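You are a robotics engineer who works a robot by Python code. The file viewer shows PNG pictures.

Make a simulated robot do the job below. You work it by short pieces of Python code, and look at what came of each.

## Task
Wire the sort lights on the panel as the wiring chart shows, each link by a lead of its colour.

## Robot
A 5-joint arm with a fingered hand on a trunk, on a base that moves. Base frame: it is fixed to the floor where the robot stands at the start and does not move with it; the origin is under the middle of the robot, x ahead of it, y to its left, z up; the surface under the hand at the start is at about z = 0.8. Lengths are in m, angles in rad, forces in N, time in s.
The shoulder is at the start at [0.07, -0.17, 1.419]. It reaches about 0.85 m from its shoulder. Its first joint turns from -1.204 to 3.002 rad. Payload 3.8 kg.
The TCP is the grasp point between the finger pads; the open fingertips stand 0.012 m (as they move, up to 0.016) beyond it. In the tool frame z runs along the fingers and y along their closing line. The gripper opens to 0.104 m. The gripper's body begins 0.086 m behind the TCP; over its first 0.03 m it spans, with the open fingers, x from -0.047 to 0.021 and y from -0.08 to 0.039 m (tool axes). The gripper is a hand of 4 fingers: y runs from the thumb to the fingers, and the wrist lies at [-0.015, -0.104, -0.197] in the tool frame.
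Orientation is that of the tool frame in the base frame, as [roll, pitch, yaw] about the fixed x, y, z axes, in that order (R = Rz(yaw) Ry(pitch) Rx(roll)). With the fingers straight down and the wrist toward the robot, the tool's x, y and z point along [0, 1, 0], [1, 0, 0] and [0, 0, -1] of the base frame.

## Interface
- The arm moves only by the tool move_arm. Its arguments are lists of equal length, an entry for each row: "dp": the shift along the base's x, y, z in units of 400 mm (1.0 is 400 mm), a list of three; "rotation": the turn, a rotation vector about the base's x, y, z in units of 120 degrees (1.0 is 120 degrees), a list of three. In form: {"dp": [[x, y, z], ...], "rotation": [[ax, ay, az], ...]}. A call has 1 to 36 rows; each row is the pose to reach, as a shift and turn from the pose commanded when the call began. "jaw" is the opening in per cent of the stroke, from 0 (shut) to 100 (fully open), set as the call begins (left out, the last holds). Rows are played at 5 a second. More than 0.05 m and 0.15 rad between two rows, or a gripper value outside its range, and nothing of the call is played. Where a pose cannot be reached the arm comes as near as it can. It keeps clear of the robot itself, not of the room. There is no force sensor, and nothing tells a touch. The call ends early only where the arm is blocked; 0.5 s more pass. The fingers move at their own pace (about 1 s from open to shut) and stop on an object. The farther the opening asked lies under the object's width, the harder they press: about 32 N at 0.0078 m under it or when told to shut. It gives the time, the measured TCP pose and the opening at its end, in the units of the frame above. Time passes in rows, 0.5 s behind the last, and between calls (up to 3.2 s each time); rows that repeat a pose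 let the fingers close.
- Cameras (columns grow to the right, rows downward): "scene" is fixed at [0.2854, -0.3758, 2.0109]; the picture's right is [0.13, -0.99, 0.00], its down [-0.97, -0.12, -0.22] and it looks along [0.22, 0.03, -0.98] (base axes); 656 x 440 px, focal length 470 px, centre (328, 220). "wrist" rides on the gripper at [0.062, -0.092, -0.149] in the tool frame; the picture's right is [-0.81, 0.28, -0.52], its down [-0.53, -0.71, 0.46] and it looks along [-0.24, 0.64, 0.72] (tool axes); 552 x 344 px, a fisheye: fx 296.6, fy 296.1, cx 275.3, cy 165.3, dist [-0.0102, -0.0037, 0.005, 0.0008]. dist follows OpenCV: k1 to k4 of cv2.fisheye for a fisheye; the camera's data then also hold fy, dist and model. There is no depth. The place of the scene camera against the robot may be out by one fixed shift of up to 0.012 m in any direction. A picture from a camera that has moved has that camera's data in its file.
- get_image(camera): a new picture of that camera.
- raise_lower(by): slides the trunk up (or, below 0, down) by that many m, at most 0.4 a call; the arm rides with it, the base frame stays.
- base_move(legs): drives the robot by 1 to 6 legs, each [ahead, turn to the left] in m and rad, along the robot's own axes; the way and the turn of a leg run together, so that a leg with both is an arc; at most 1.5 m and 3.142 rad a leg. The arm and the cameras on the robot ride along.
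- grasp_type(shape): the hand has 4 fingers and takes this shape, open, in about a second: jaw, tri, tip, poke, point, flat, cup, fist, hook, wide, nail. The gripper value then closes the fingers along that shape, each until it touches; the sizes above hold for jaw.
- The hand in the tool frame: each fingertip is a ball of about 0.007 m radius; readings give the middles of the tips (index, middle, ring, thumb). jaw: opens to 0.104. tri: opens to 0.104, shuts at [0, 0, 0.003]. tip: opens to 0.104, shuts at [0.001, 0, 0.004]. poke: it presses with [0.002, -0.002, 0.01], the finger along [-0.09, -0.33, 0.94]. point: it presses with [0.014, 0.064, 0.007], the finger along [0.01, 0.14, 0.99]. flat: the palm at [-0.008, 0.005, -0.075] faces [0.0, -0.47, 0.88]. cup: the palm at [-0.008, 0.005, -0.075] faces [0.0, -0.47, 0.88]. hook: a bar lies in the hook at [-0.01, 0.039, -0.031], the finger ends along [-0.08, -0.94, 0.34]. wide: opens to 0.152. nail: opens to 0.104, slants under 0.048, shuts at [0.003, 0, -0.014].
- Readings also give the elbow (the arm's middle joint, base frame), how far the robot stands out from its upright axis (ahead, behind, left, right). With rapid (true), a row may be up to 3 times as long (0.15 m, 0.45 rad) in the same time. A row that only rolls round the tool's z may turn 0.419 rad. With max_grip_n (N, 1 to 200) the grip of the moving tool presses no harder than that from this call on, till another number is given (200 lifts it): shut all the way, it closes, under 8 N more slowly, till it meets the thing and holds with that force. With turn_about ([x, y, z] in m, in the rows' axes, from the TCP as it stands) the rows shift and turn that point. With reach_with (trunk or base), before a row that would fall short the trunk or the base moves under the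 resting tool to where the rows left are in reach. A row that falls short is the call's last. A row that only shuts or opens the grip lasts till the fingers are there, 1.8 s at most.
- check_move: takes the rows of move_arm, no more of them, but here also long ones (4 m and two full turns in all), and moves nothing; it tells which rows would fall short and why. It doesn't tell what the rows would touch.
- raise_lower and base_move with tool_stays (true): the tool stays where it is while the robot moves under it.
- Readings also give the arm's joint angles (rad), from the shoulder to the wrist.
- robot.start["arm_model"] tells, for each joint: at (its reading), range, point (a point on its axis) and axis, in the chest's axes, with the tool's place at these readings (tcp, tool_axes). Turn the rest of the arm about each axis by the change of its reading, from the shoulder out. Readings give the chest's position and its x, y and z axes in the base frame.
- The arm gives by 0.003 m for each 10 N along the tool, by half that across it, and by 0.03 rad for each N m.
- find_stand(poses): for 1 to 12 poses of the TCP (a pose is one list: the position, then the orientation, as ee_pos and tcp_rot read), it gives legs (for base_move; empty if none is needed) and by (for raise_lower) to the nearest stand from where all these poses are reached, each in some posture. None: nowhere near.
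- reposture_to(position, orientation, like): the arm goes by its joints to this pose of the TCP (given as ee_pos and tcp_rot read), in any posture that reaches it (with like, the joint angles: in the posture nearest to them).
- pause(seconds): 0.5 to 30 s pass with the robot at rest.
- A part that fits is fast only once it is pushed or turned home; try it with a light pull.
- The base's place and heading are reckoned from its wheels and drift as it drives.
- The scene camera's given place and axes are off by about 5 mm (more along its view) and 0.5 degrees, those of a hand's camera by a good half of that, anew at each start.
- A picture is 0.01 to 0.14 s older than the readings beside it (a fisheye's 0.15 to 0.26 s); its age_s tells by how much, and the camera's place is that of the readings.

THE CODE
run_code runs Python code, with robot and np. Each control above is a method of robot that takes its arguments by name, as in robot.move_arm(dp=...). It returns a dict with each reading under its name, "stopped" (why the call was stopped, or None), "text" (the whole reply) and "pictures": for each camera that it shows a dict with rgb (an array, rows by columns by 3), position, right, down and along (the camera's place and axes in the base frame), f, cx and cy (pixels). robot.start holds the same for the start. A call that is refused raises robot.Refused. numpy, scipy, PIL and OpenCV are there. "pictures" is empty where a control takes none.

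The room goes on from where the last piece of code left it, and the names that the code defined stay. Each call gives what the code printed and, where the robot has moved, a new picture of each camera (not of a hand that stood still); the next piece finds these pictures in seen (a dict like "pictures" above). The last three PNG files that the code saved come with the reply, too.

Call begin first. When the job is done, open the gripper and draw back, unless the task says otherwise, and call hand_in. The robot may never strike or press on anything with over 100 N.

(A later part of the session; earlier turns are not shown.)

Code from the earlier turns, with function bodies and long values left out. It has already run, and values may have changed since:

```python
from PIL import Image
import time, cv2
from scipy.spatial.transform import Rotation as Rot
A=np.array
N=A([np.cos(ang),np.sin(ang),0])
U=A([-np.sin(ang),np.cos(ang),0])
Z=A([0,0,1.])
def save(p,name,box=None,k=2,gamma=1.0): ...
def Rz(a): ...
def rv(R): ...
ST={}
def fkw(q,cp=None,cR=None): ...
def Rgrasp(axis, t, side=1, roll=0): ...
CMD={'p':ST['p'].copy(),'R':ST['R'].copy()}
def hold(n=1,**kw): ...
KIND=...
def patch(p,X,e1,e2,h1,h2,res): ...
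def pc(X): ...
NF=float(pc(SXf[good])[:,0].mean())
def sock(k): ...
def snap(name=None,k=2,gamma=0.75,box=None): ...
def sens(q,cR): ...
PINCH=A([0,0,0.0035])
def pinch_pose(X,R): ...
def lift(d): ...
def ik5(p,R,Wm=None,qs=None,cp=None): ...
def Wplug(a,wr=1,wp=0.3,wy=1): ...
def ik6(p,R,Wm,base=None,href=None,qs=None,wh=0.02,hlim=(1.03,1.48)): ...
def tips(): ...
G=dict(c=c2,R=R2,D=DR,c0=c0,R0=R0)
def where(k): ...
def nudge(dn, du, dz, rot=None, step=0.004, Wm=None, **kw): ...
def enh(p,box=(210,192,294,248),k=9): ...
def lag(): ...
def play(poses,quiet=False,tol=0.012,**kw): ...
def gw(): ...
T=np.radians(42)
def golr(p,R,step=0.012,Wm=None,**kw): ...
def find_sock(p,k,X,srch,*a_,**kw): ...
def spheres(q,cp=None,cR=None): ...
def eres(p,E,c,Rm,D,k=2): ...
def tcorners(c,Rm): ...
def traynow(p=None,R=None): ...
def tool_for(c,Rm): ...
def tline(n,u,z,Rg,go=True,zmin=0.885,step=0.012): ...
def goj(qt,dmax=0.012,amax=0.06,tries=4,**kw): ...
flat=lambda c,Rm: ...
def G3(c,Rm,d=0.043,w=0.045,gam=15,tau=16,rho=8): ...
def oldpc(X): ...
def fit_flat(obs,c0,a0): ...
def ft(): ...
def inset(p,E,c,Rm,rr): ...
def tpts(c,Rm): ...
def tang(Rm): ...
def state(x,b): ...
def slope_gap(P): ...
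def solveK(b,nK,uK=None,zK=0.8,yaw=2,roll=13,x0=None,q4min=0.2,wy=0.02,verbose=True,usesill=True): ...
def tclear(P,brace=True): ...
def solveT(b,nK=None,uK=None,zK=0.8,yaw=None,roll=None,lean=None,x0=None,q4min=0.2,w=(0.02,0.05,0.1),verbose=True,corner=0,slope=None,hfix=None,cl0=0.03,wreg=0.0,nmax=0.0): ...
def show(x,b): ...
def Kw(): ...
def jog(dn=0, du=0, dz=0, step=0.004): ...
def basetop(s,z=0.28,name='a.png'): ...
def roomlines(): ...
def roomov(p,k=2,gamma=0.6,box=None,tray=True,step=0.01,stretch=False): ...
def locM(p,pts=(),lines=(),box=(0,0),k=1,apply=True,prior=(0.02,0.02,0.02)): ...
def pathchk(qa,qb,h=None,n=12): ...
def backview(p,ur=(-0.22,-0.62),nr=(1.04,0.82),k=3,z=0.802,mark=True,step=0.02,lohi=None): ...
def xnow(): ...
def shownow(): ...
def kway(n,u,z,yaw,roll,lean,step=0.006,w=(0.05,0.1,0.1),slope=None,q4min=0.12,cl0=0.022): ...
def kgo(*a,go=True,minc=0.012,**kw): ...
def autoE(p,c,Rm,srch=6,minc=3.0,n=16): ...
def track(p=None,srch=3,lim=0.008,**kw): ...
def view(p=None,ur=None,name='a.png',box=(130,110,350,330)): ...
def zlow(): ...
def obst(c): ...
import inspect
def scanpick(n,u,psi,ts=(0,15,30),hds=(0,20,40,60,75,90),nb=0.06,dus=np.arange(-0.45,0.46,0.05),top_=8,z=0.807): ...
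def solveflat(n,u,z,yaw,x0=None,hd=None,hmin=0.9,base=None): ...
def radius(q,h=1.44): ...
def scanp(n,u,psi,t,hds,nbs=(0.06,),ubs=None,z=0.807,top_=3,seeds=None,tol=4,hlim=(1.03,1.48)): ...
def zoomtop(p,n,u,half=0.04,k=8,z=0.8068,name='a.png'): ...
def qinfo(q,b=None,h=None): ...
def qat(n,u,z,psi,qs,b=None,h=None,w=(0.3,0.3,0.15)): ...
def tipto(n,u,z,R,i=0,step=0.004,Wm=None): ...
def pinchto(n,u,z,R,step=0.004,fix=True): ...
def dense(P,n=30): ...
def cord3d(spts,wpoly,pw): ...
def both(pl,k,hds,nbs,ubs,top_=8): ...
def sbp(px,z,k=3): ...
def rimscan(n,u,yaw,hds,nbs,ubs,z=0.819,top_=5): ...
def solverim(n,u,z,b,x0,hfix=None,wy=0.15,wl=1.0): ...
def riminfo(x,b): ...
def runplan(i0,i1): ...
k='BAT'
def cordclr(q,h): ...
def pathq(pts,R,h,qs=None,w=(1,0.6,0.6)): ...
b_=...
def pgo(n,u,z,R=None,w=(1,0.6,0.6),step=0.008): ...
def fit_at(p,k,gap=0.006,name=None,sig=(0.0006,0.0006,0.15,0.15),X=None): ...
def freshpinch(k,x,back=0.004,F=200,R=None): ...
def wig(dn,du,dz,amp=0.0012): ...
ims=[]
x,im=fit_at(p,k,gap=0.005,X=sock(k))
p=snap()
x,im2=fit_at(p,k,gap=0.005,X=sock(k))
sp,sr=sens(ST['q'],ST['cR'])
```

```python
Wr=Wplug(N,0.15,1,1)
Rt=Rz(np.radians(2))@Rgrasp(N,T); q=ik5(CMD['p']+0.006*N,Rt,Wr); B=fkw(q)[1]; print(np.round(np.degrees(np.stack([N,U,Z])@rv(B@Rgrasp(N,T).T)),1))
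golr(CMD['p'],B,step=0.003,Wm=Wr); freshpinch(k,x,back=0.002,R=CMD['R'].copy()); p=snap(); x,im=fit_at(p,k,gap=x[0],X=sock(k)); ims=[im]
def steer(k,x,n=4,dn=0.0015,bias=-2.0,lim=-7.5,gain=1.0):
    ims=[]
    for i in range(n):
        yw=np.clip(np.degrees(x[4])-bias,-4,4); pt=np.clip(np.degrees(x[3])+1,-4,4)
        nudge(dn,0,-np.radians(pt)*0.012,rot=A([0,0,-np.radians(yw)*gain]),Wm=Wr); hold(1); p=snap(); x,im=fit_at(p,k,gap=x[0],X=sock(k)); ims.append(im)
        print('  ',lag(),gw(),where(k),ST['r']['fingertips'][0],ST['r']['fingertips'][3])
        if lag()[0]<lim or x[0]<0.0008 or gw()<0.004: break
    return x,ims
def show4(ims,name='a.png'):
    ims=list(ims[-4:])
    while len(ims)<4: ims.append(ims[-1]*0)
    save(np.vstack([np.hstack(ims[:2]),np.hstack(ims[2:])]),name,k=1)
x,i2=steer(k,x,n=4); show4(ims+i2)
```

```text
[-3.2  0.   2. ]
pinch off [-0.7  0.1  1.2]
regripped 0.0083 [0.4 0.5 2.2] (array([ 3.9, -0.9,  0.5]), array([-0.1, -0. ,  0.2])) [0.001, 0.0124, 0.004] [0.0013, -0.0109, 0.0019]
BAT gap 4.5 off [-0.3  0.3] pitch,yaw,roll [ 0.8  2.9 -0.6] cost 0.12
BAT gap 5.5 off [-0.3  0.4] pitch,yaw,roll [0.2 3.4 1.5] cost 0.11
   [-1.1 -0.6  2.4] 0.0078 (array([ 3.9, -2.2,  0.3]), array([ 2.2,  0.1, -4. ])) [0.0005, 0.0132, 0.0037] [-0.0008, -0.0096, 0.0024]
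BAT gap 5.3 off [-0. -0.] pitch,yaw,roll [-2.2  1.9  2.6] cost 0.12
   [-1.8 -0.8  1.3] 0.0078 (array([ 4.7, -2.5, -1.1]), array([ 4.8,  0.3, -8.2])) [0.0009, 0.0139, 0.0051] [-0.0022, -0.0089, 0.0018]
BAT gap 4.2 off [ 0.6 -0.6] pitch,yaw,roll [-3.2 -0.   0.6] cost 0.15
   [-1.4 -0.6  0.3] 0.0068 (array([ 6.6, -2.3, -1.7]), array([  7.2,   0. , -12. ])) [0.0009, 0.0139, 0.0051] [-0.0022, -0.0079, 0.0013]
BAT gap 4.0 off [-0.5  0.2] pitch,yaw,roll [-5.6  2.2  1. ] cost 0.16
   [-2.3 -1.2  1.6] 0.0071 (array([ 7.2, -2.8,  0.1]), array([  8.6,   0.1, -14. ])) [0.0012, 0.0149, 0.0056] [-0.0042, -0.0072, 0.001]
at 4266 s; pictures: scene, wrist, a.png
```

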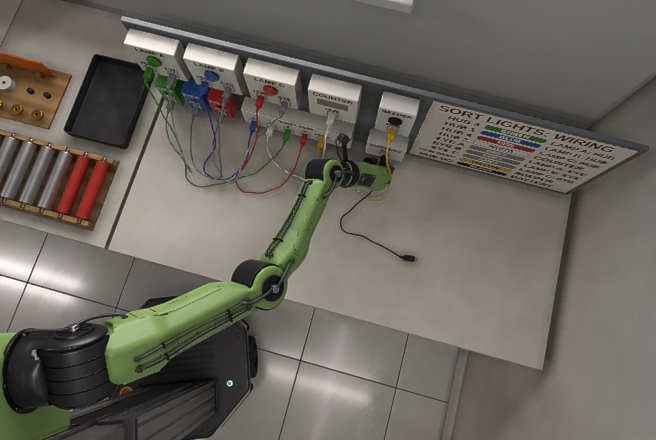

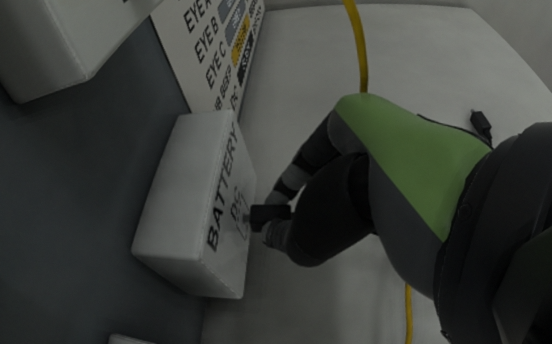

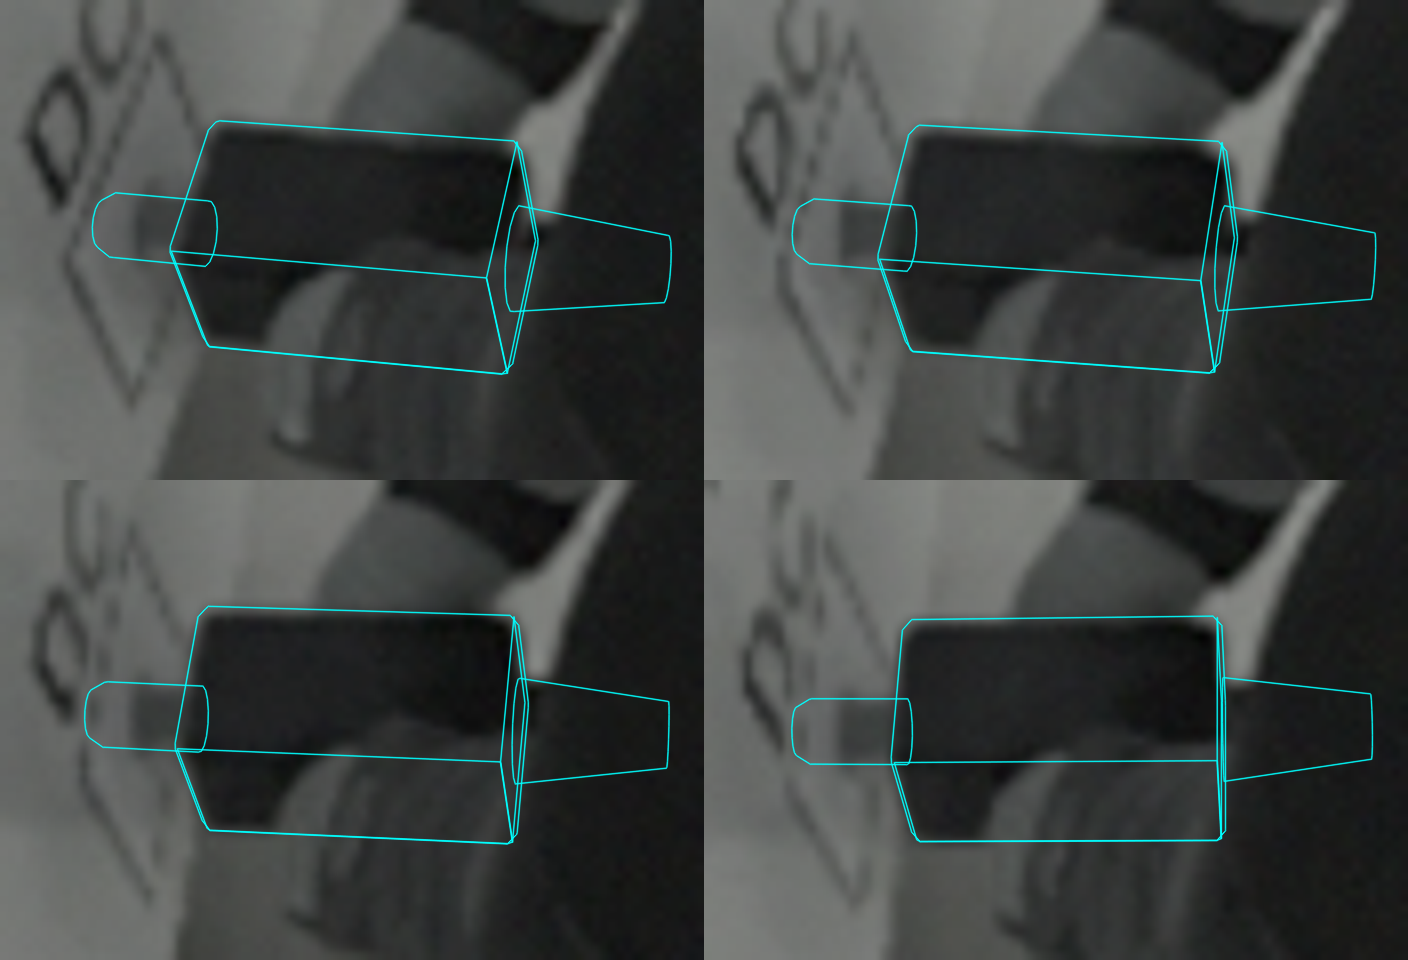

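```python
cc,r=spheres(ST['q']); P=pc(A([sock('CNT')-d*N for d in np.linspace(0,0.04,9)])); print(np.round(cc[20:22],3),'to white plug',np.round((np.linalg.norm(cc[:22,None]-P[None],axis=2)-r[:22,None]).min()-0.008,3),'to faces',np.round((NF-cc[:22,0]-r[:22]),3))
def push(k,x,n=3,dn=0.002,du=0.0005,lim=-7.5):
    ims=[]
    for i in range(n):
        pt=np.clip(np.degrees(x[3])+1,-4,4); yw=np.clip(np.degrees(x[4]),-4,4)
        nudge(dn,du+np.radians(yw)*0.015,-np.radians(pt)*0.012,Wm=Wr); hold(1); p=snap(); x,im=fit_at(p,k,gap=x[0],X=sock(k)); ims.append(im)
        print('  ',lag(),gw(),where(k)[0],ST['r']['fingertips'][0],ST['r']['fingertips'][3])
        if lag()[0]<lim or x[0]<0.0008 or gw()<0.004: break
    return x,ims
x,ims=push(k,x,n=3); show4(ims)
```

```text
[[ 0.727 -0.273  1.031]
 [ 0.705 -0.277  1.011]] to white plug 0.02 to faces [0.008 0.017 0.034 0.044 0.057 0.016 0.032 0.062 0.029 0.048 0.063 0.094 0.079 0.064 0.085 0.066 0.084 0.075 0.086 0.092 0.03  0.059]
BAT gap 4.7 off [ 0.7 -0.6] pitch,yaw,roll [-6.7  1.8 -3.2] cost 0.19
   [-3.9 -1.2 -1.1] 0.0069 [ 7.5 -2.1 -2.1] [0.0013, 0.0156, 0.0047] [-0.004, -0.0063, 0.0007]
BAT gap 5.2 off [ 0.3 -0.3] pitch,yaw,roll [-1.4  2.2  4. ] cost 0.3
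   [-5.7 -1.7 -0.7] 0.0072 [ 7.7 -1.6 -0.9] [-0.0002, 0.0182, 0.0044] [-0.0053, -0.004, -0.0005]
BAT gap 4.8 off [ 0.3 -0.3] pitch,yaw,roll [-2.7  3.9  5.3] cost 0.33
   [-6.3 -1.9  0.3] 0.0074 [ 9.2 -0.6  0.3] [0.0002, 0.0193, 0.0055] [-0.0057, -0.0031, -0.0002]
at 4268 s; pictures: scene, wrist, a.png
```

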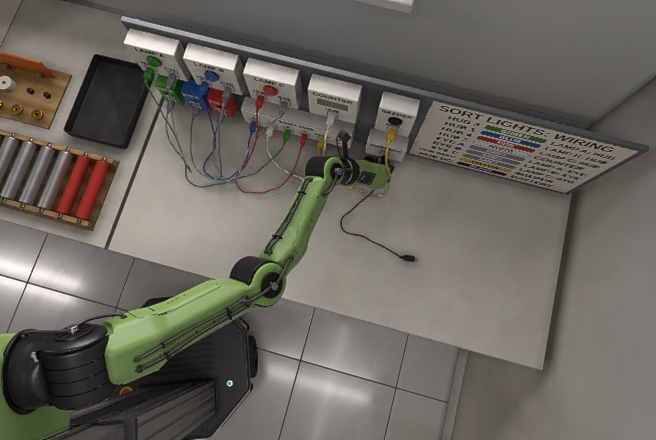

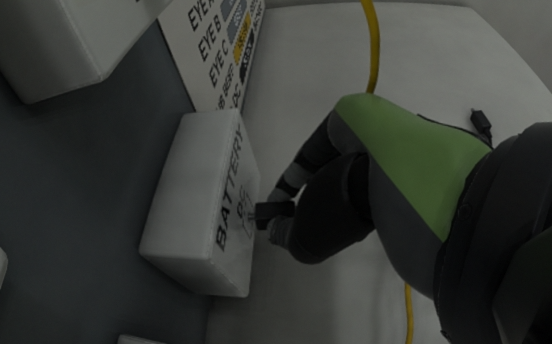

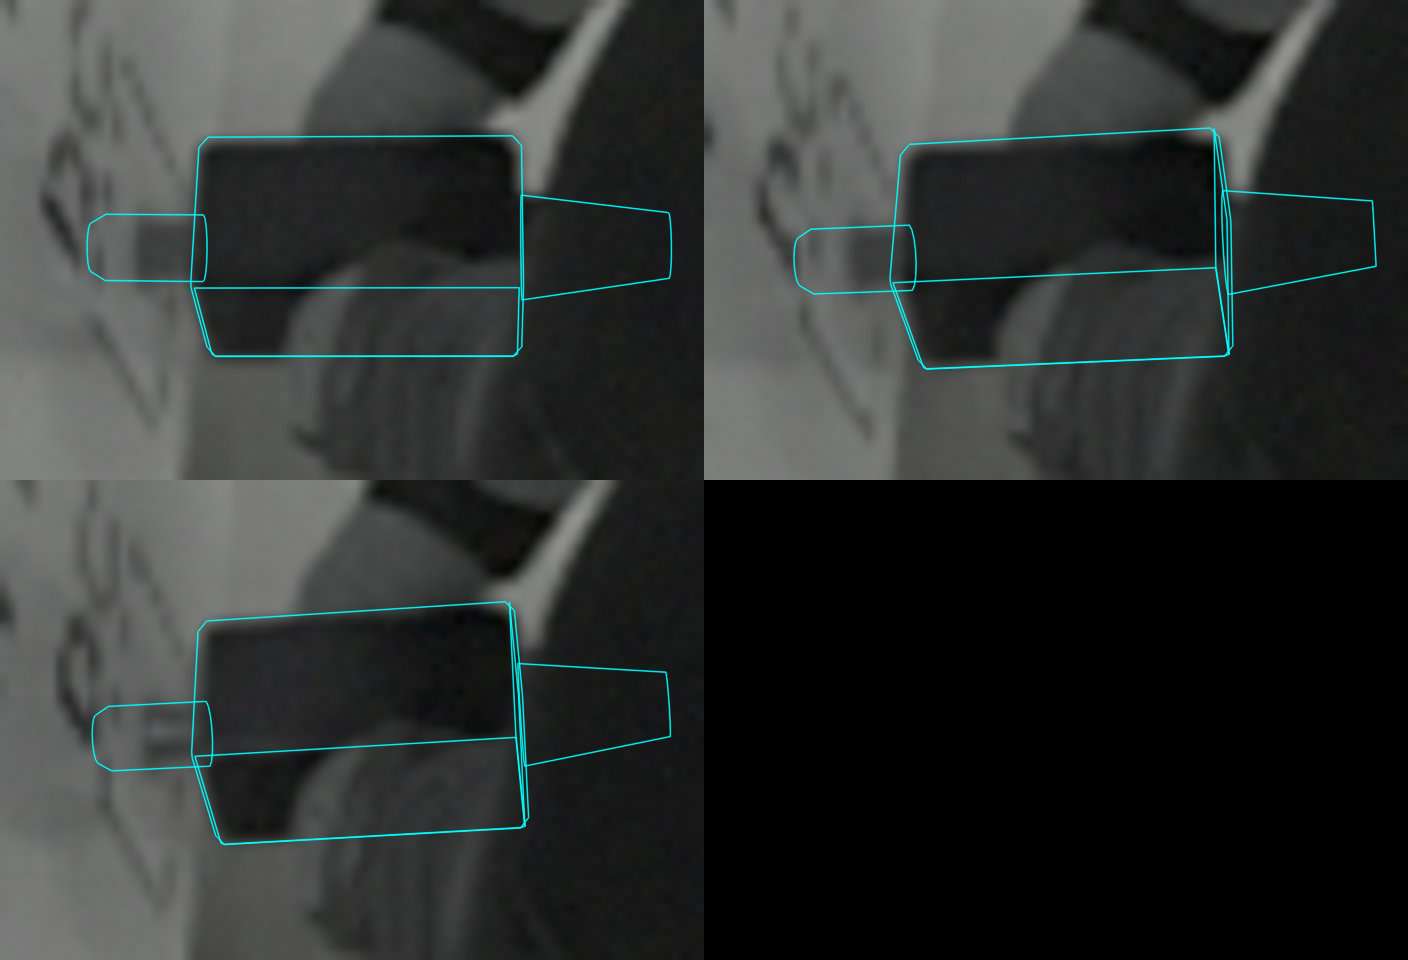

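```python
def tiprelS(k): return np.round((tips()[[0,3]]-sock(k))@np.stack([N,U,Z],1)*1e3,1).tolist()
print(tiprelS(k))
nudge(-0.005,-0.003,0,Wm=Wr); hold(1,max_grip_n=6); nudge(-0.003,-0.003,0,Wm=Wr); hold(1); print(lag(),tiprelS(k)); hold(3,jaw=24); p=snap(); x,im=fit_at(p,k,gap=0.005,X=sock(k)); print(tiprelS(k))
Rn0=Rgrasp(N,T); golr(sock(k)-0.04*N+0.002*Z-Rn0@PINCH,Rz(np.radians(-4))@Rn0,step=0.003,Wm=Wr); hold(1); p=snap(); x,im2=fit_at(p,k,gap=0.005,X=sock(k)); save(np.hstack([im,im2]),'a.png',k=1)
for t in (50,60,65,70,75):
    Rg=Rgrasp(N,np.radians(t)); pg,_=pinch_pose(sock(k)-0.02*N,Rg)
    for w in ((1,1,1),(0.15,1,1)):
        h,q,B,ep,er=ik6(pg,Rg,Wplug(N,*w),href=ST['cp'][2],qs=ST['q'],wh=0.003 if w[0]==1 else 5,hlim=(0.95,1.485)); cp=ST['cp'].copy(); cp[2]=h; cc,r=spheres(q,cp,ST['cR'])
        print(t,round(h,3),np.round(q,2),np.round(er,1),'bench',round((cc[:,2]-r)[cc[:,0]>0.3].min()-0.8,3),'el',np.round(pc(fkw(q,cp)[2][2:4]),2).tolist(),cordclr(q,h))
```

```text
[[-17.0, -13.5, -2.5], [-20.3, 9.9, 0.4]]
[-0.9 -0.6  0.7] [[-18.6, -14.0, -0.8], [-18.8, 11.8, 0.2]]
BAT gap 3.8 off [-0.7 -0. ] pitch,yaw,roll [-1.2 -1.3 -1.5] cost 0.14
[[-17.2, -19.0, -2.2], [-10.6, 20.9, 3.6]]
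BAT gap 5.6 off [-0.2  0.5] pitch,yaw,roll [-3.7 -0.3 -1.8] cost 0.1
50 1.227 [ 0.12  0.95  1.09 -0.8   2.34] [0. 0. 0.] bench 0.047 el [[0.32, -0.23, 1.04], [0.6, -0.26, 0.97]] [-0.001, 0.031]
50 1.255 [ 0.16  0.91  0.99 -0.71  2.32] [2.6 0.  0. ] bench 0.046 el [[0.32, -0.22, 1.05], [0.6, -0.27, 0.98]] [-0.004, 0.039]
60 1.146 [-0.07  1.14  1.32 -0.85  2.67] [0. 0. 0.] bench 0.041 el [[0.3, -0.27, 1.0], [0.58, -0.26, 0.94]] [-0.001, 0.037]
60 1.255 [ 0.1   0.92  0.97 -0.55  2.57] [11.   0.2  0.1] bench 0.033 el [[0.31, -0.23, 1.05], [0.58, -0.28, 0.96]] [-0.013, 0.061]
65 1.102 [-0.19  1.28  1.41 -0.87  2.88] [0. 0. 0.] bench 0.037 el [[0.3, -0.29, 1.0], [0.57, -0.26, 0.93]] [-0.001, 0.042]
65 1.255 [ 0.08  0.92  0.96 -0.48  2.7 ] [16.4  0.4  0.2] bench 0.026 el [[0.31, -0.23, 1.05], [0.57, -0.29, 0.96]] [-0.017, 0.066]
70 1.087 [-0.21  1.31  1.44 -0.9   2.95] [ 0.6  3.1 -1.3] bench 0.034 el [[0.3, -0.3, 1.0], [0.57, -0.26, 0.92]] [0.002, 0.041]
70 1.255 [ 0.07  0.92  0.94 -0.41  2.83] [22.3  0.6  0.2] bench 0.019 el [[0.31, -0.23, 1.05], [0.57, -0.29, 0.95]] [-0.019, 0.07]
75 1.078 [-0.18  1.31  1.46 -0.95  2.95] [ 1.   7.2 -3.2] bench 0.033 el [[0.3, -0.29, 0.99], [0.57, -0.25, 0.92]] [0.004, 0.037]
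75 1.255 [ 0.07  0.91  0.92 -0.36  2.95] [28.1  1.4  0.4] bench 0.013 el [[0.31, -0.23, 1.05], [0.56, -0.3, 0.94]] [-0.021, 0.072]
at 4275 s; pictures: scene, wrist, a.png
```

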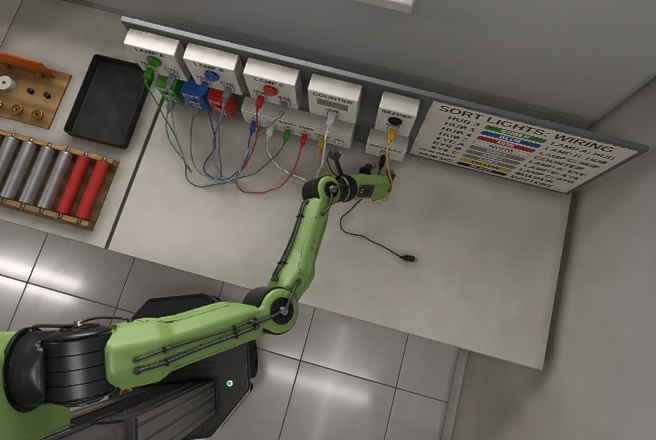

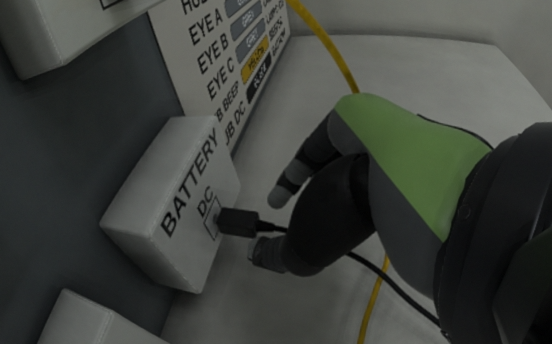

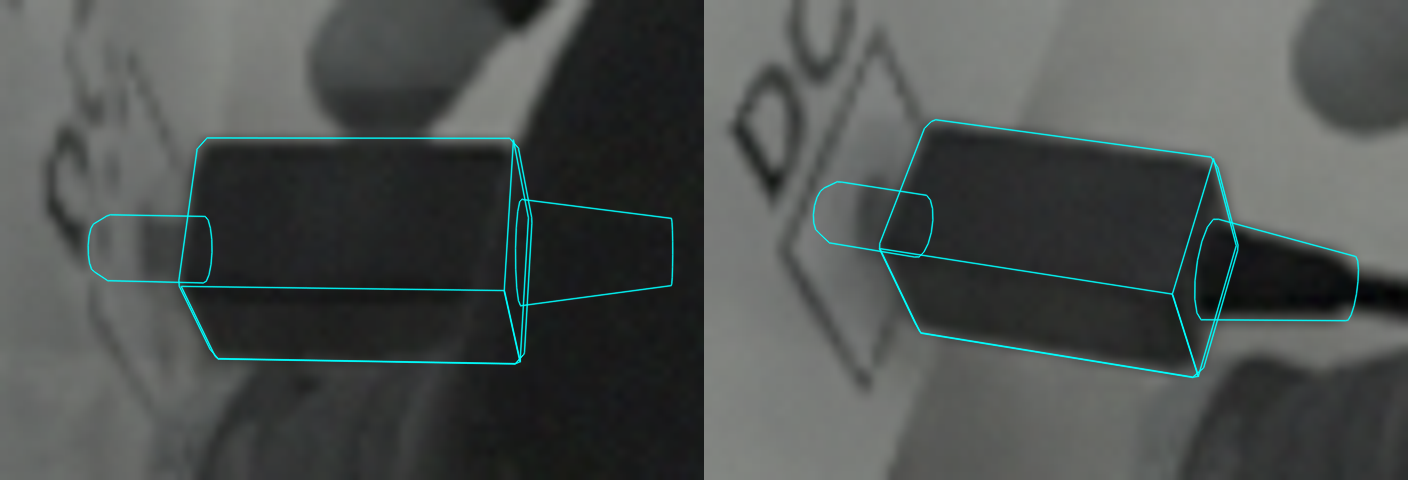

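```python
def Rflat(t,roll=0,yaw=0): return Rz(np.radians(yaw))@Rot.from_rotvec(N*np.radians(roll)).as_matrix()@Rgrasp(N,np.radians(t))
def morph(X,R1,href=None,dh=0.01,w=(1,1,1)):
    p1=X-R1@PINCH; h1,q1,B,ep,er=ik6(p1,R1,Wplug(N,*w),href=ST['cp'][2] if href is None else href,qs=ST['q'],wh=0.003,hlim=(1.0,1.485)); print('target h',round(h1,3),np.round(q1,2),np.round(er,1))
    h0=ST['cp'][2]; K=max(1,int(np.ceil(abs(h1-h0)/dh))); R0=CMD['R'].copy(); X0=CMD['p']+R0@PINCH; w_=rv(R1@R0.T)
    for i in range(1,K+1):
        f=i/K; Rk=Rot.from_rotvec(w_*f).as_matrix()@R0; Xk=X0+(X-X0)*f; d=(h1-h0)/K
        if d>0: lift(d)
        cp=ST['cp'].copy(); cp[2]+=min(d,0); q=ik5(Xk-Rk@PINCH,Rk,Wplug(N,*w),cp=cp); B=fkw(q)[1]
        if not golr(Xk-B@PINCH-min(d,0)*Z,B,step=0.006,Wm=Wplug(N,*w)): return False
        if d<0: lift(d)
    return True
print(morph(sock(k)-0.045*N+0.002*Z,Rflat(68,9))); hold(1); p=snap(); x,im=fit_at(p,k,gap=0.005); save(im,'a.png',k=1); print(tiprelS(k),ST['q'],ST['cp'][2])
```

```text
target h 1.189 [-0.21  1.15  1.32 -0.73  2.95] [ 1.1  4.1 -0.2]
True
no socket seen
BAT gap 6.8 off [0.8 0.3] pitch,yaw,roll [-2.5 -2.4 -2.5] cost 0.3
[[-46.1, -17.2, -3.8], [-47.0, 23.3, 4.1]] [-0.239  1.161  1.337 -0.721  3.   ] 1.1891
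at 4287 s; pictures: scene, wrist, a.png
```

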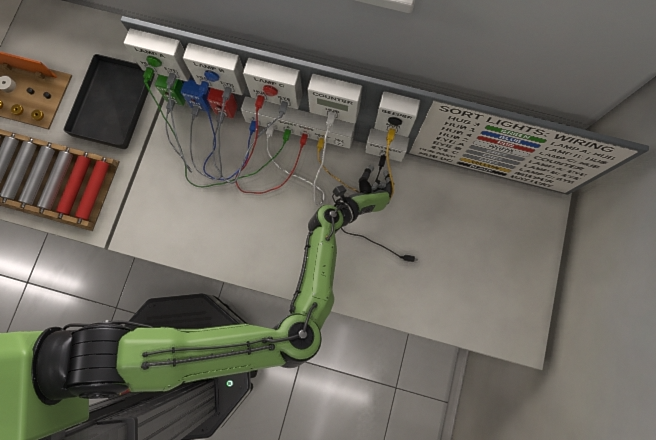

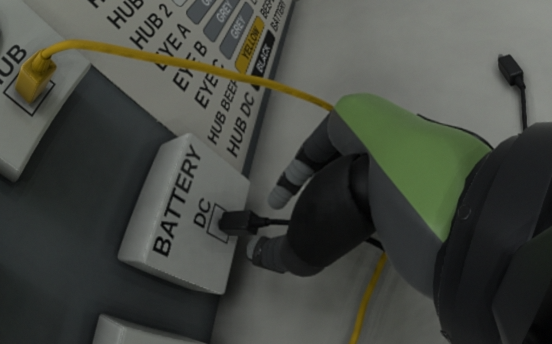

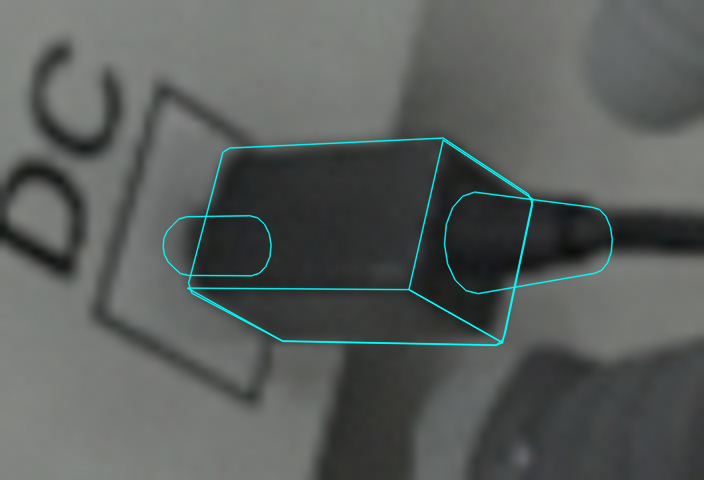

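```python
Rt=Rflat(67,9); Wm1=Wplug(N,0.5,0.5,1); Xp=sock(k)-0.021*N-0.0008*Z; q=ik5(Xp-Rt@PINCH,Rt,Wm1); B=fkw(q)[1]; print(np.round(q,2),np.round(np.degrees(np.stack([N,U,Z])@rv(B@Rt.T)),1))
golr(Xp-B@PINCH-0.001*U-0.0005*Z,B,step=0.004,Wm=Wm1); hold(1); print(tiprelS(k),lag()); p=snap(); x,im0=fit_at(p,k,gap=0.005,X=sock(k))
hold(3,jaw=0,max_grip_n=6); hold(3,jaw=6,max_grip_n=200); print(gw(),tiprelS(k),ST['r']['fingertips'][0],ST['r']['fingertips'][3])
G['R']=CMD['R'].T@np.stack([N,U,Z],1); G['c']=CMD['R'].T@(sock(k)-0.018*N-CMD['p']); ims=[]
for i in range(4):
    nudge(0.0015,0,0,Wm=Wm1); hold(1); p=snap(); x,im=fit_at(p,k,gap=x[0],X=sock(k)); ims.append(im); print('  ',lag(),gw(),tiprelS(k),ST['r']['fingertips'][0],ST['r']['fingertips'][3])
    if lag()[0]<-7: break
show4(ims)
```

```text
[-0.05  1.06  1.2  -0.67  2.8 ] [1.7 2.1 0.2]
[[-22.1, -19.2, -5.3], [-22.9, 21.4, 2.4]] [-0.8  2.  -0.7]
BAT gap 5.0 off [-0.3  0.3] pitch,yaw,roll [-4.4 -0.3  0.3] cost 0.11
0.0108 [[-21.0, -11.3, -3.8], [-23.0, 13.8, 2.1]] [0.0005, 0.012, 0.0047] [0.0005, -0.0138, 0.0023]
BAT gap 4.2 off [0.3 0.2] pitch,yaw,roll [-5.5 -0.3  5.3] cost 0.18
   [-2.4  1.  -0.4] 0.0095 [[-20.9, -10.7, -3.0], [-22.6, 13.3, 1.9]] [0.0011, 0.0107, 0.0042] [0.0005, -0.0138, 0.0023]
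BAT gap 4.4 off [ 1.  -0.3] pitch,yaw,roll [-4.9 -1.7  5.3] cost 0.19
   [-3.   1.7 -1.5] 0.0095 [[-20.0, -9.9, -4.2], [-21.8, 14.1, 0.7]] [0.0011, 0.0107, 0.0042] [0.0005, -0.0138, 0.0023]
BAT gap 3.5 off [ 0.4 -0.1] pitch,yaw,roll [-5.6 -1.2  7. ] cost 0.17
   [-3.5  1.4 -0.2] 0.0115 [[-18.7, -11.5, -3.9], [-20.2, 14.4, 1.4]] [0.0006, 0.0122, 0.0047] [0.0001, -0.0143, 0.0032]
BAT gap 5.0 off [-0.2  0. ] pitch,yaw,roll [-4.5 -1.2  7. ] cost 0.14
   [-4.   0.4 -1.2] 0.0106 [[-17.7, -12.6, -4.9], [-20.0, 12.7, -0.6]] [0.0006, 0.0122, 0.0047] [-0.001, -0.0134, 0.0028]
at 4295 s; pictures: scene, wrist, a.png
```

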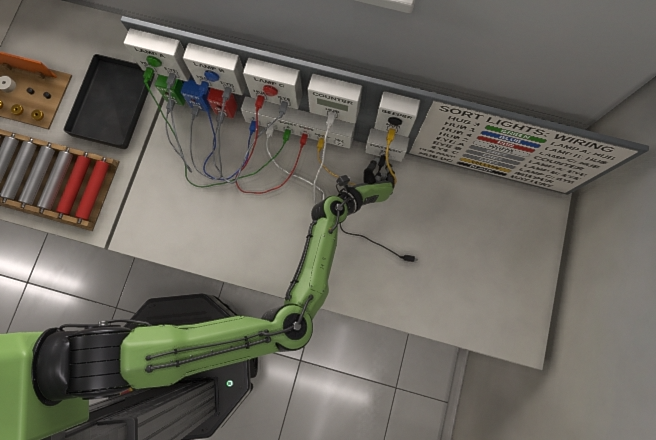

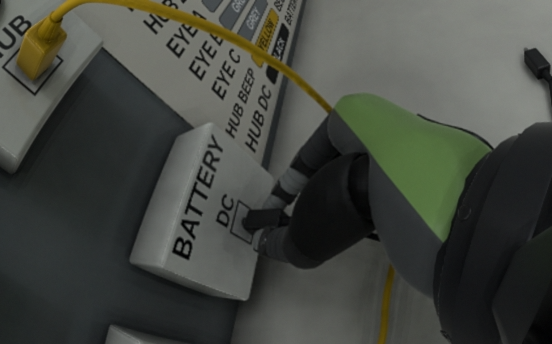

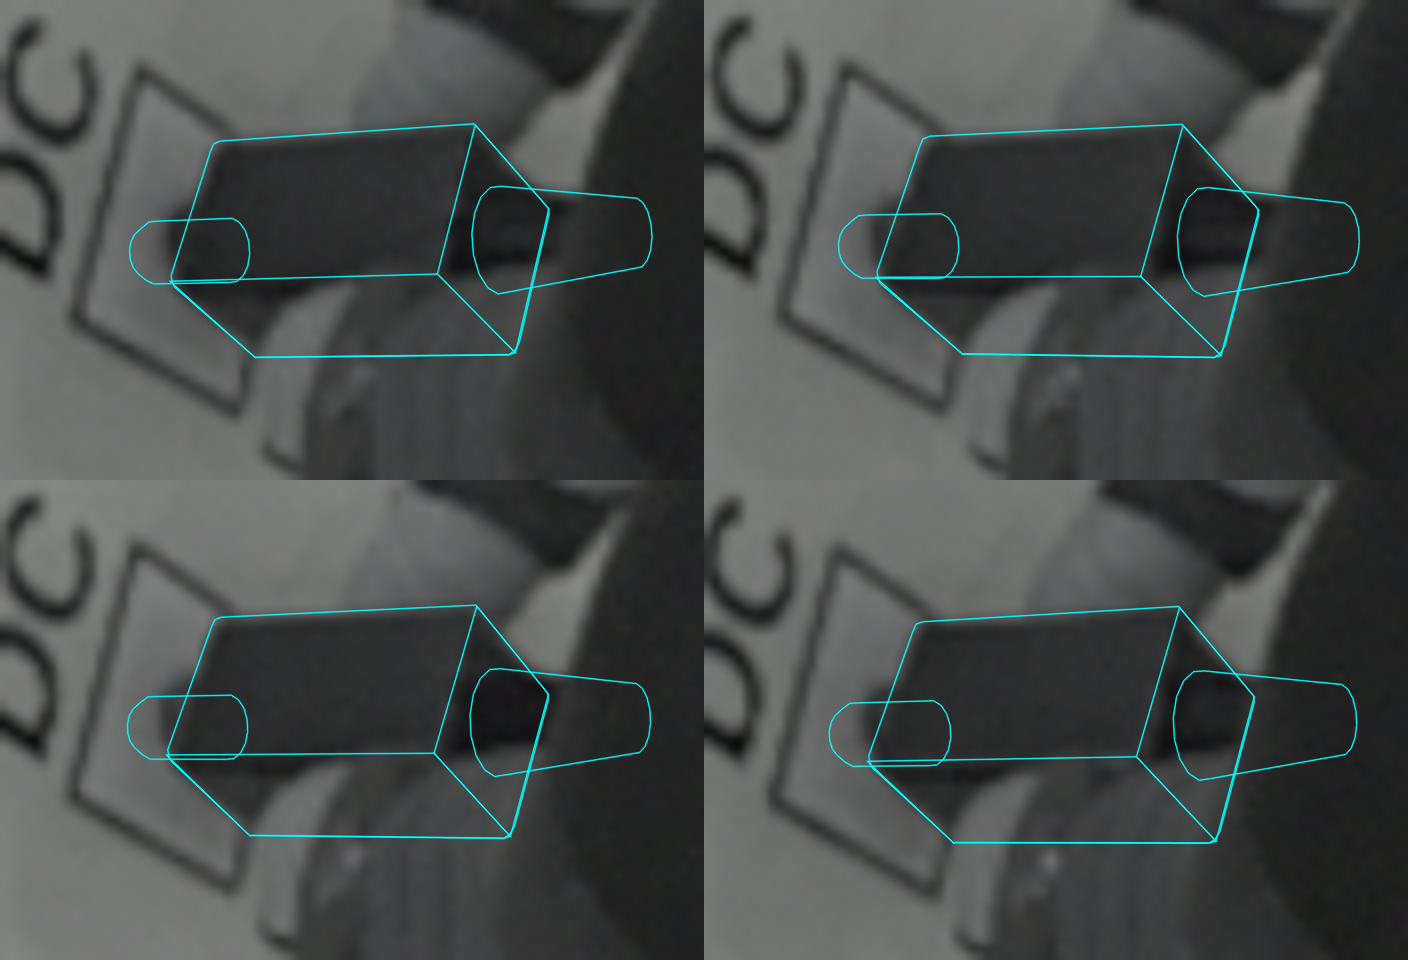

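```python
hold(2,jaw=0,max_grip_n=200); ims=[]
for i,(dn,dz) in enumerate([(0,0.0015),(0.001,0.0008),(0.0015,0),(0.0015,0)]):
    nudge(dn,0,dz,Wm=Wm1); hold(1); p=snap(); x,im=fit_at(p,k,gap=x[0],X=sock(k)); ims.append(im); print('  ',lag(),gw(),tiprelS(k),ST['r']['fingertips'][0],ST['r']['fingertips'][3])
    if lag()[0]<-8: break
show4(ims)
```

```text
BAT gap 5.0 off [-1.   0.2] pitch,yaw,roll [-2.6 -1.4  5.3] cost 0.11
   [-4.2  1.1 -0.6] 0.0089 [[-17.9, -11.9, -2.8], [-20.5, 11.6, 1.7]] [0.0006, 0.0122, 0.0047] [-0.0007, -0.0117, 0.0023]
BAT gap 4.7 off [-0.7  0.2] pitch,yaw,roll [-1.4 -0.4  5.8] cost 0.12
   [-4.4  0.8 -1.4] 0.0073 [[-17.0, -11.6, -3.5], [-20.1, 10.2, 0.9]] [-0.0001, 0.0118, 0.0052] [-0.0013, -0.0105, 0.0022]
BAT gap 4.5 off [-0.8  0.3] pitch,yaw,roll [-3.9  1.3  2.7] cost 0.12
   [-5.5  0.7 -1.4] 0.008 [[-17.3, -12.5, -3.4], [-19.6, 10.1, 0.9]] [-0.0002, 0.0125, 0.0045] [-0.0013, -0.0105, 0.0022]
BAT gap 5.0 off [-0.3 -0. ] pitch,yaw,roll [ 2.2 -2.4  0.5] cost 0.1
   [-6.1  1.6 -1.7] 0.008 [[-16.4, -11.5, -3.8], [-18.8, 11.1, 0.5]] [-0.0002, 0.0125, 0.0045] [-0.0013, -0.0105, 0.0022]
at 4299 s; pictures: scene, wrist, a.png
```

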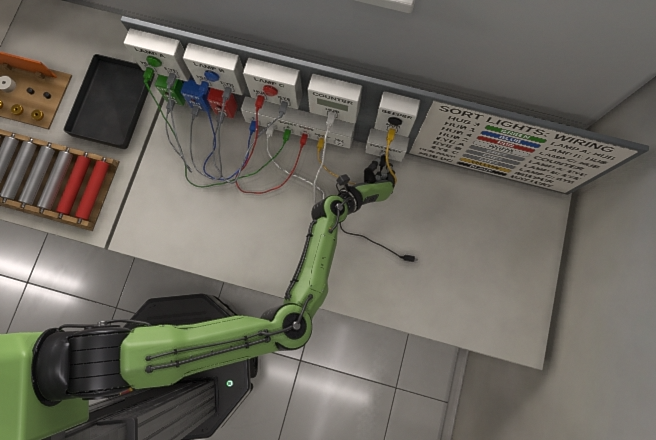

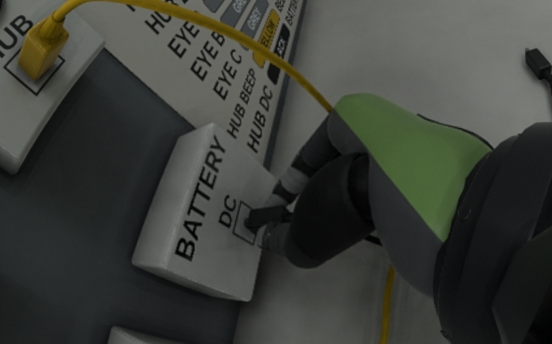

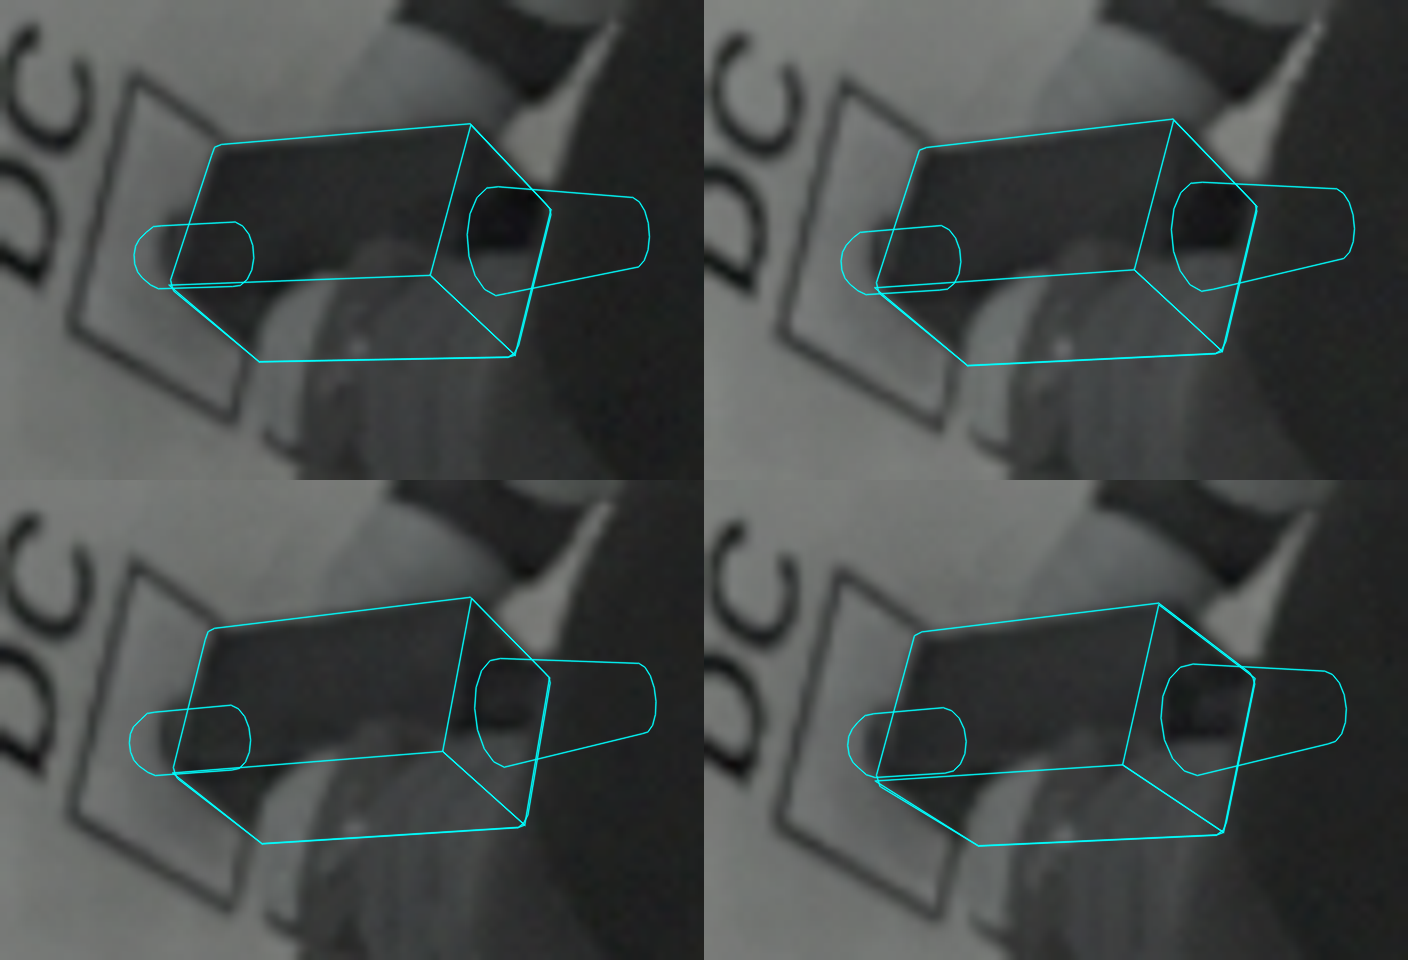

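```python
nudge(0.0045,0,0,Wm=Wm1,step=0.005,tol=0.02); p=snap(); print('  ',lag(),gw(),tiprelS(k),ST['r']['fingertips'][0],ST['r']['fingertips'][3]); x,im1=fit_at(p,k,gap=x[0],X=sock(k))
l=lag()[0]*1e-3; nudge(l*0.5,0,0,Wm=Wm1,tol=0.02); hold(1); p=snap(); print('  ',lag(),gw(),tiprelS(k)); x,im2=fit_at(p,k,gap=x[0],X=sock(k)); save(np.hstack([im1,im2]),'a.png',k=1)
```

```text
[-10.3   1.1  -1.5] 0.0072 [[-16.1, -12.0, -3.5], [-20.1, 10.3, -1.7]] [-0.0002, 0.0125, 0.0045] [-0.0042, -0.0097, 0.0017]
BAT gap 5.0 off [-0.2 -0.1] pitch,yaw,roll [ 0.4 -0.1  0. ] cost 0.1
   [-6.1  0.7 -1.2] 0.0064 [[-17.0, -12.5, -3.2], [-21.7, 8.7, 0.4]]
BAT gap 6.7 off [-0.6  0.5] pitch,yaw,roll [ 2.3  1.3 -0.5] cost 0.11
at 4300 s; pictures: scene, wrist, a.png
```

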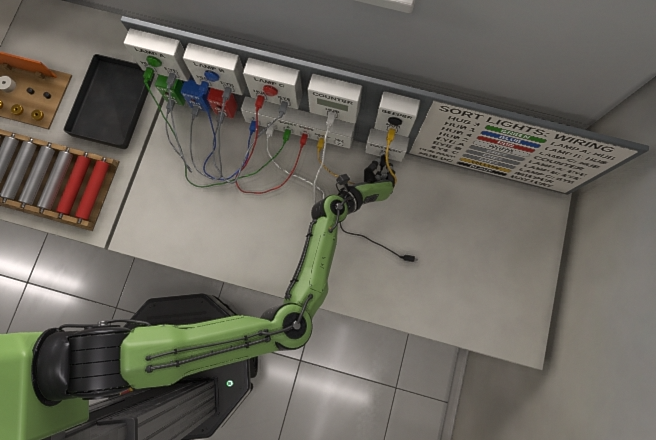

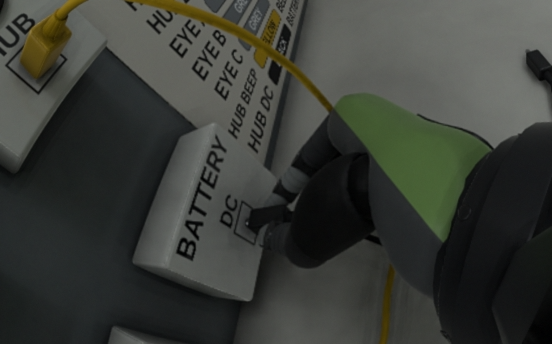

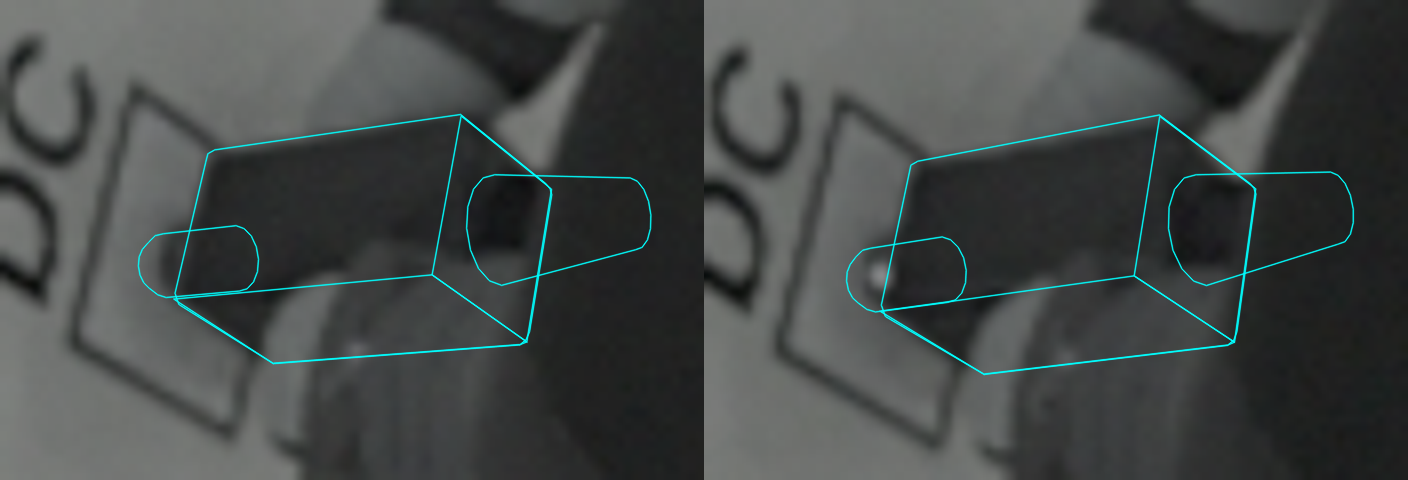

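```python
ims=[]
nudge(-0.005,0,0,Wm=Wm1,tol=0.02); hold(1); print('  ',lag(),gw(),tiprelS(k))
for i in range(6):
    nudge(-0.0015,0,0,Wm=Wm1); hold(1); p=snap(); x,im=fit_at(p,k,gap=x[0],X=sock(k)); ims.append(im); print('  ',lag(),gw(),tiprelS(k),ST['r']['fingertips'][3])
    if x[0]>0.0085 or lag()[0]>3.5: break
show4(ims)
```

```text
[-1.2  2.1 -1.3] 0.0064 [[-16.4, -11.6, -2.5], [-20.3, 9.7, 0.2]]
BAT gap 4.8 off [-0.3  0.2] pitch,yaw,roll [ 2.6 -1.6  5.7] cost 0.11
   [ 0.   2.4 -1. ] 0.0064 [[-16.8, -11.3, -2.2], [-20.5, 10.0, 0.5]] [-0.002, -0.0085, 0.0017]
BAT gap 5.1 off [0.  0.2] pitch,yaw,roll [-0.1 -1.2  4.9] cost 0.12
   [ 0.8  2.7 -1.2] 0.0064 [[-17.4, -11.1, -2.4], [-21.3, 10.2, 0.3]] [-0.002, -0.0085, 0.0017]
BAT gap 5.9 off [0.2 0. ] pitch,yaw,roll [ 2.9 -3.2  3.5] cost 0.16
   [ 1.1  3.8 -0.7] 0.0065 [[-18.7, -9.9, -1.9], [-21.1, 11.1, 3.1]] [0.0007, -0.0086, 0.002]
BAT gap 8.6 off [0. 0.] pitch,yaw,roll [-2.6  2.4  3.2] cost 0.11
   [-0.6  2.6 -1. ] 0.0072 [[-21.8, -11.2, -2.2], [-24.9, 10.6, 2.3]] [-0.0002, -0.0093, 0.0017]
at 4305 s; pictures: scene, wrist, a.png
```

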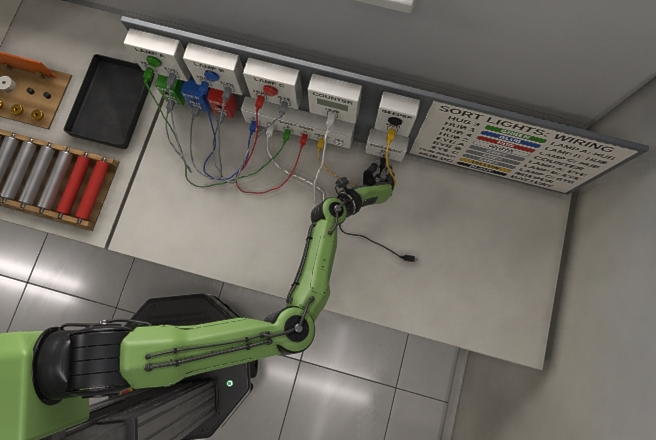

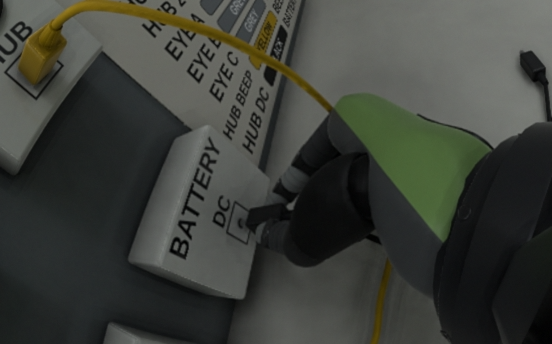

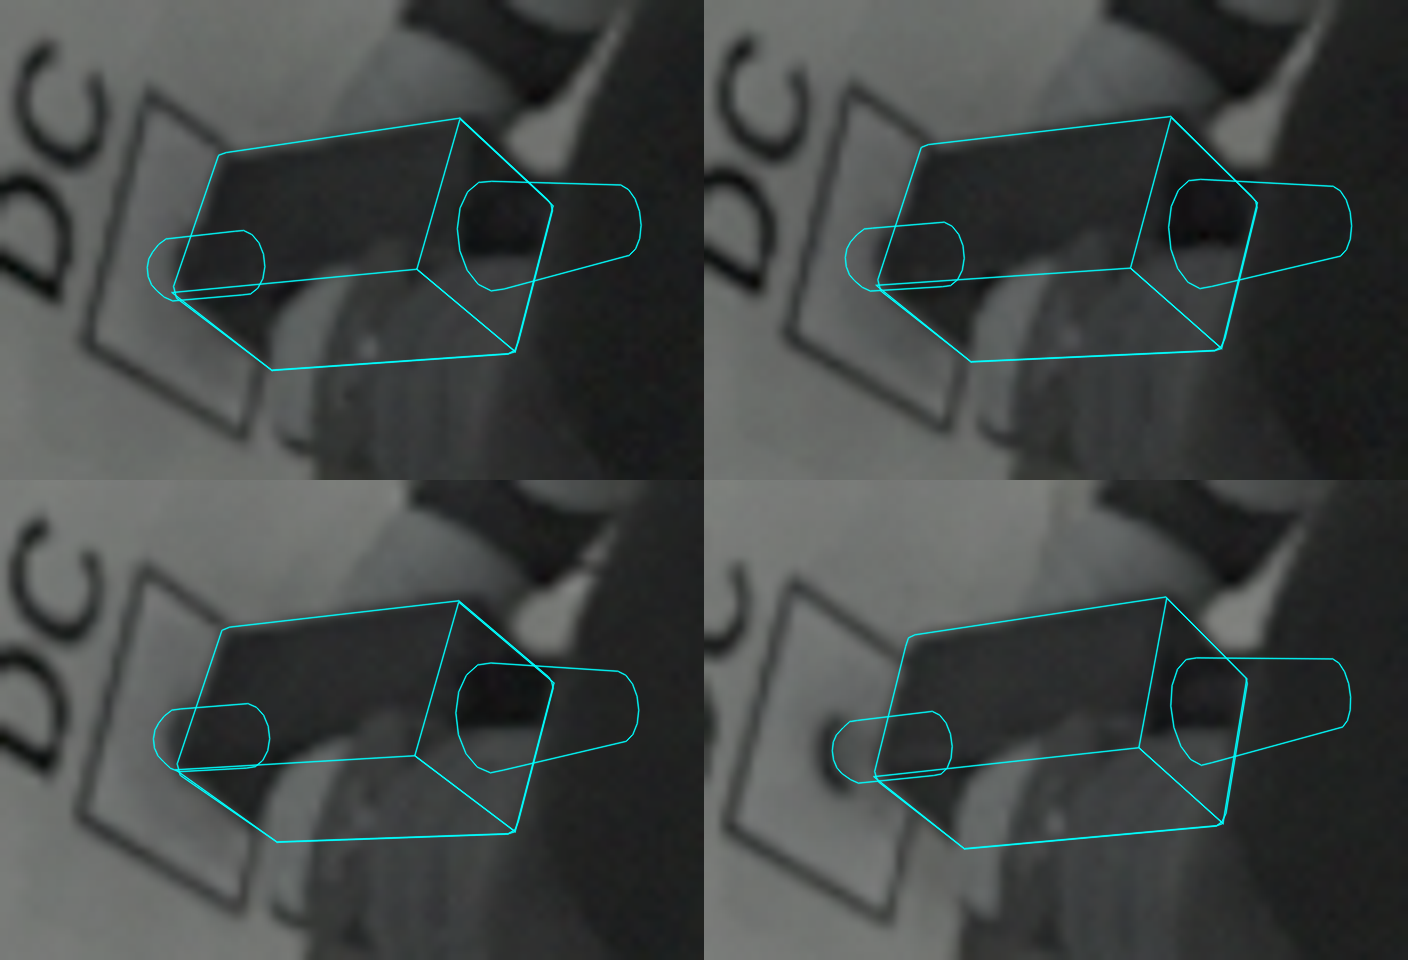

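```python
nudge(-0.012,0,0,Wm=Wm1); hold(1); ps=[snap() for _ in range(4)]; p=dict(ps[0]); p['rgb']=np.mean([v['rgb'] for v in ps],0); print(lag(),gw(),ST['r']['fingertips'][0],ST['r']['fingertips'][3])
f=find_sock(ps[0],k,sock(k),0.004); print(f,pc(f[2]))
im,_=patch(ps[0],f[2],-U,-Z,0.02,0.018,0.00005); lo,hi=np.percentile(im,0.5),np.percentile(im,99); im=(np.clip((im.astype(float)-lo)/(hi-lo),0,1)*255).astype(np.uint8)
for r_ in (0.00275,0.0035): cv2.circle(im,(im.shape[1]//2,im.shape[0]//2),int(r_/0.00005),(255,0,255),1)
p['rgb']=p['rgb'].astype(np.uint8); b_=enh(p,box=(200,185,290,257),k=10); Image.fromarray(np.hstack([im[:720],b_[:720]])).save('a.png'); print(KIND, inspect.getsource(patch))
```

```text
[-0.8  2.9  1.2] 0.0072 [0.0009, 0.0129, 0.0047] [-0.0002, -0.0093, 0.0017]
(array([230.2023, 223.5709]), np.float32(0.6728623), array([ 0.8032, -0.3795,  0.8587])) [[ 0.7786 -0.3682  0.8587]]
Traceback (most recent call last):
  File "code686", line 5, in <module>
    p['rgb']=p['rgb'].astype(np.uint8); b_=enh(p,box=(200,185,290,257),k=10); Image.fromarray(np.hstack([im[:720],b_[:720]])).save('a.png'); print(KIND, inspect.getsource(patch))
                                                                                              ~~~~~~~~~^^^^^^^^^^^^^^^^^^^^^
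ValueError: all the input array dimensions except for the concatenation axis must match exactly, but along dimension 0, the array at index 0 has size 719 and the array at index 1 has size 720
at 4306 s; pictures: scene, wrist
```

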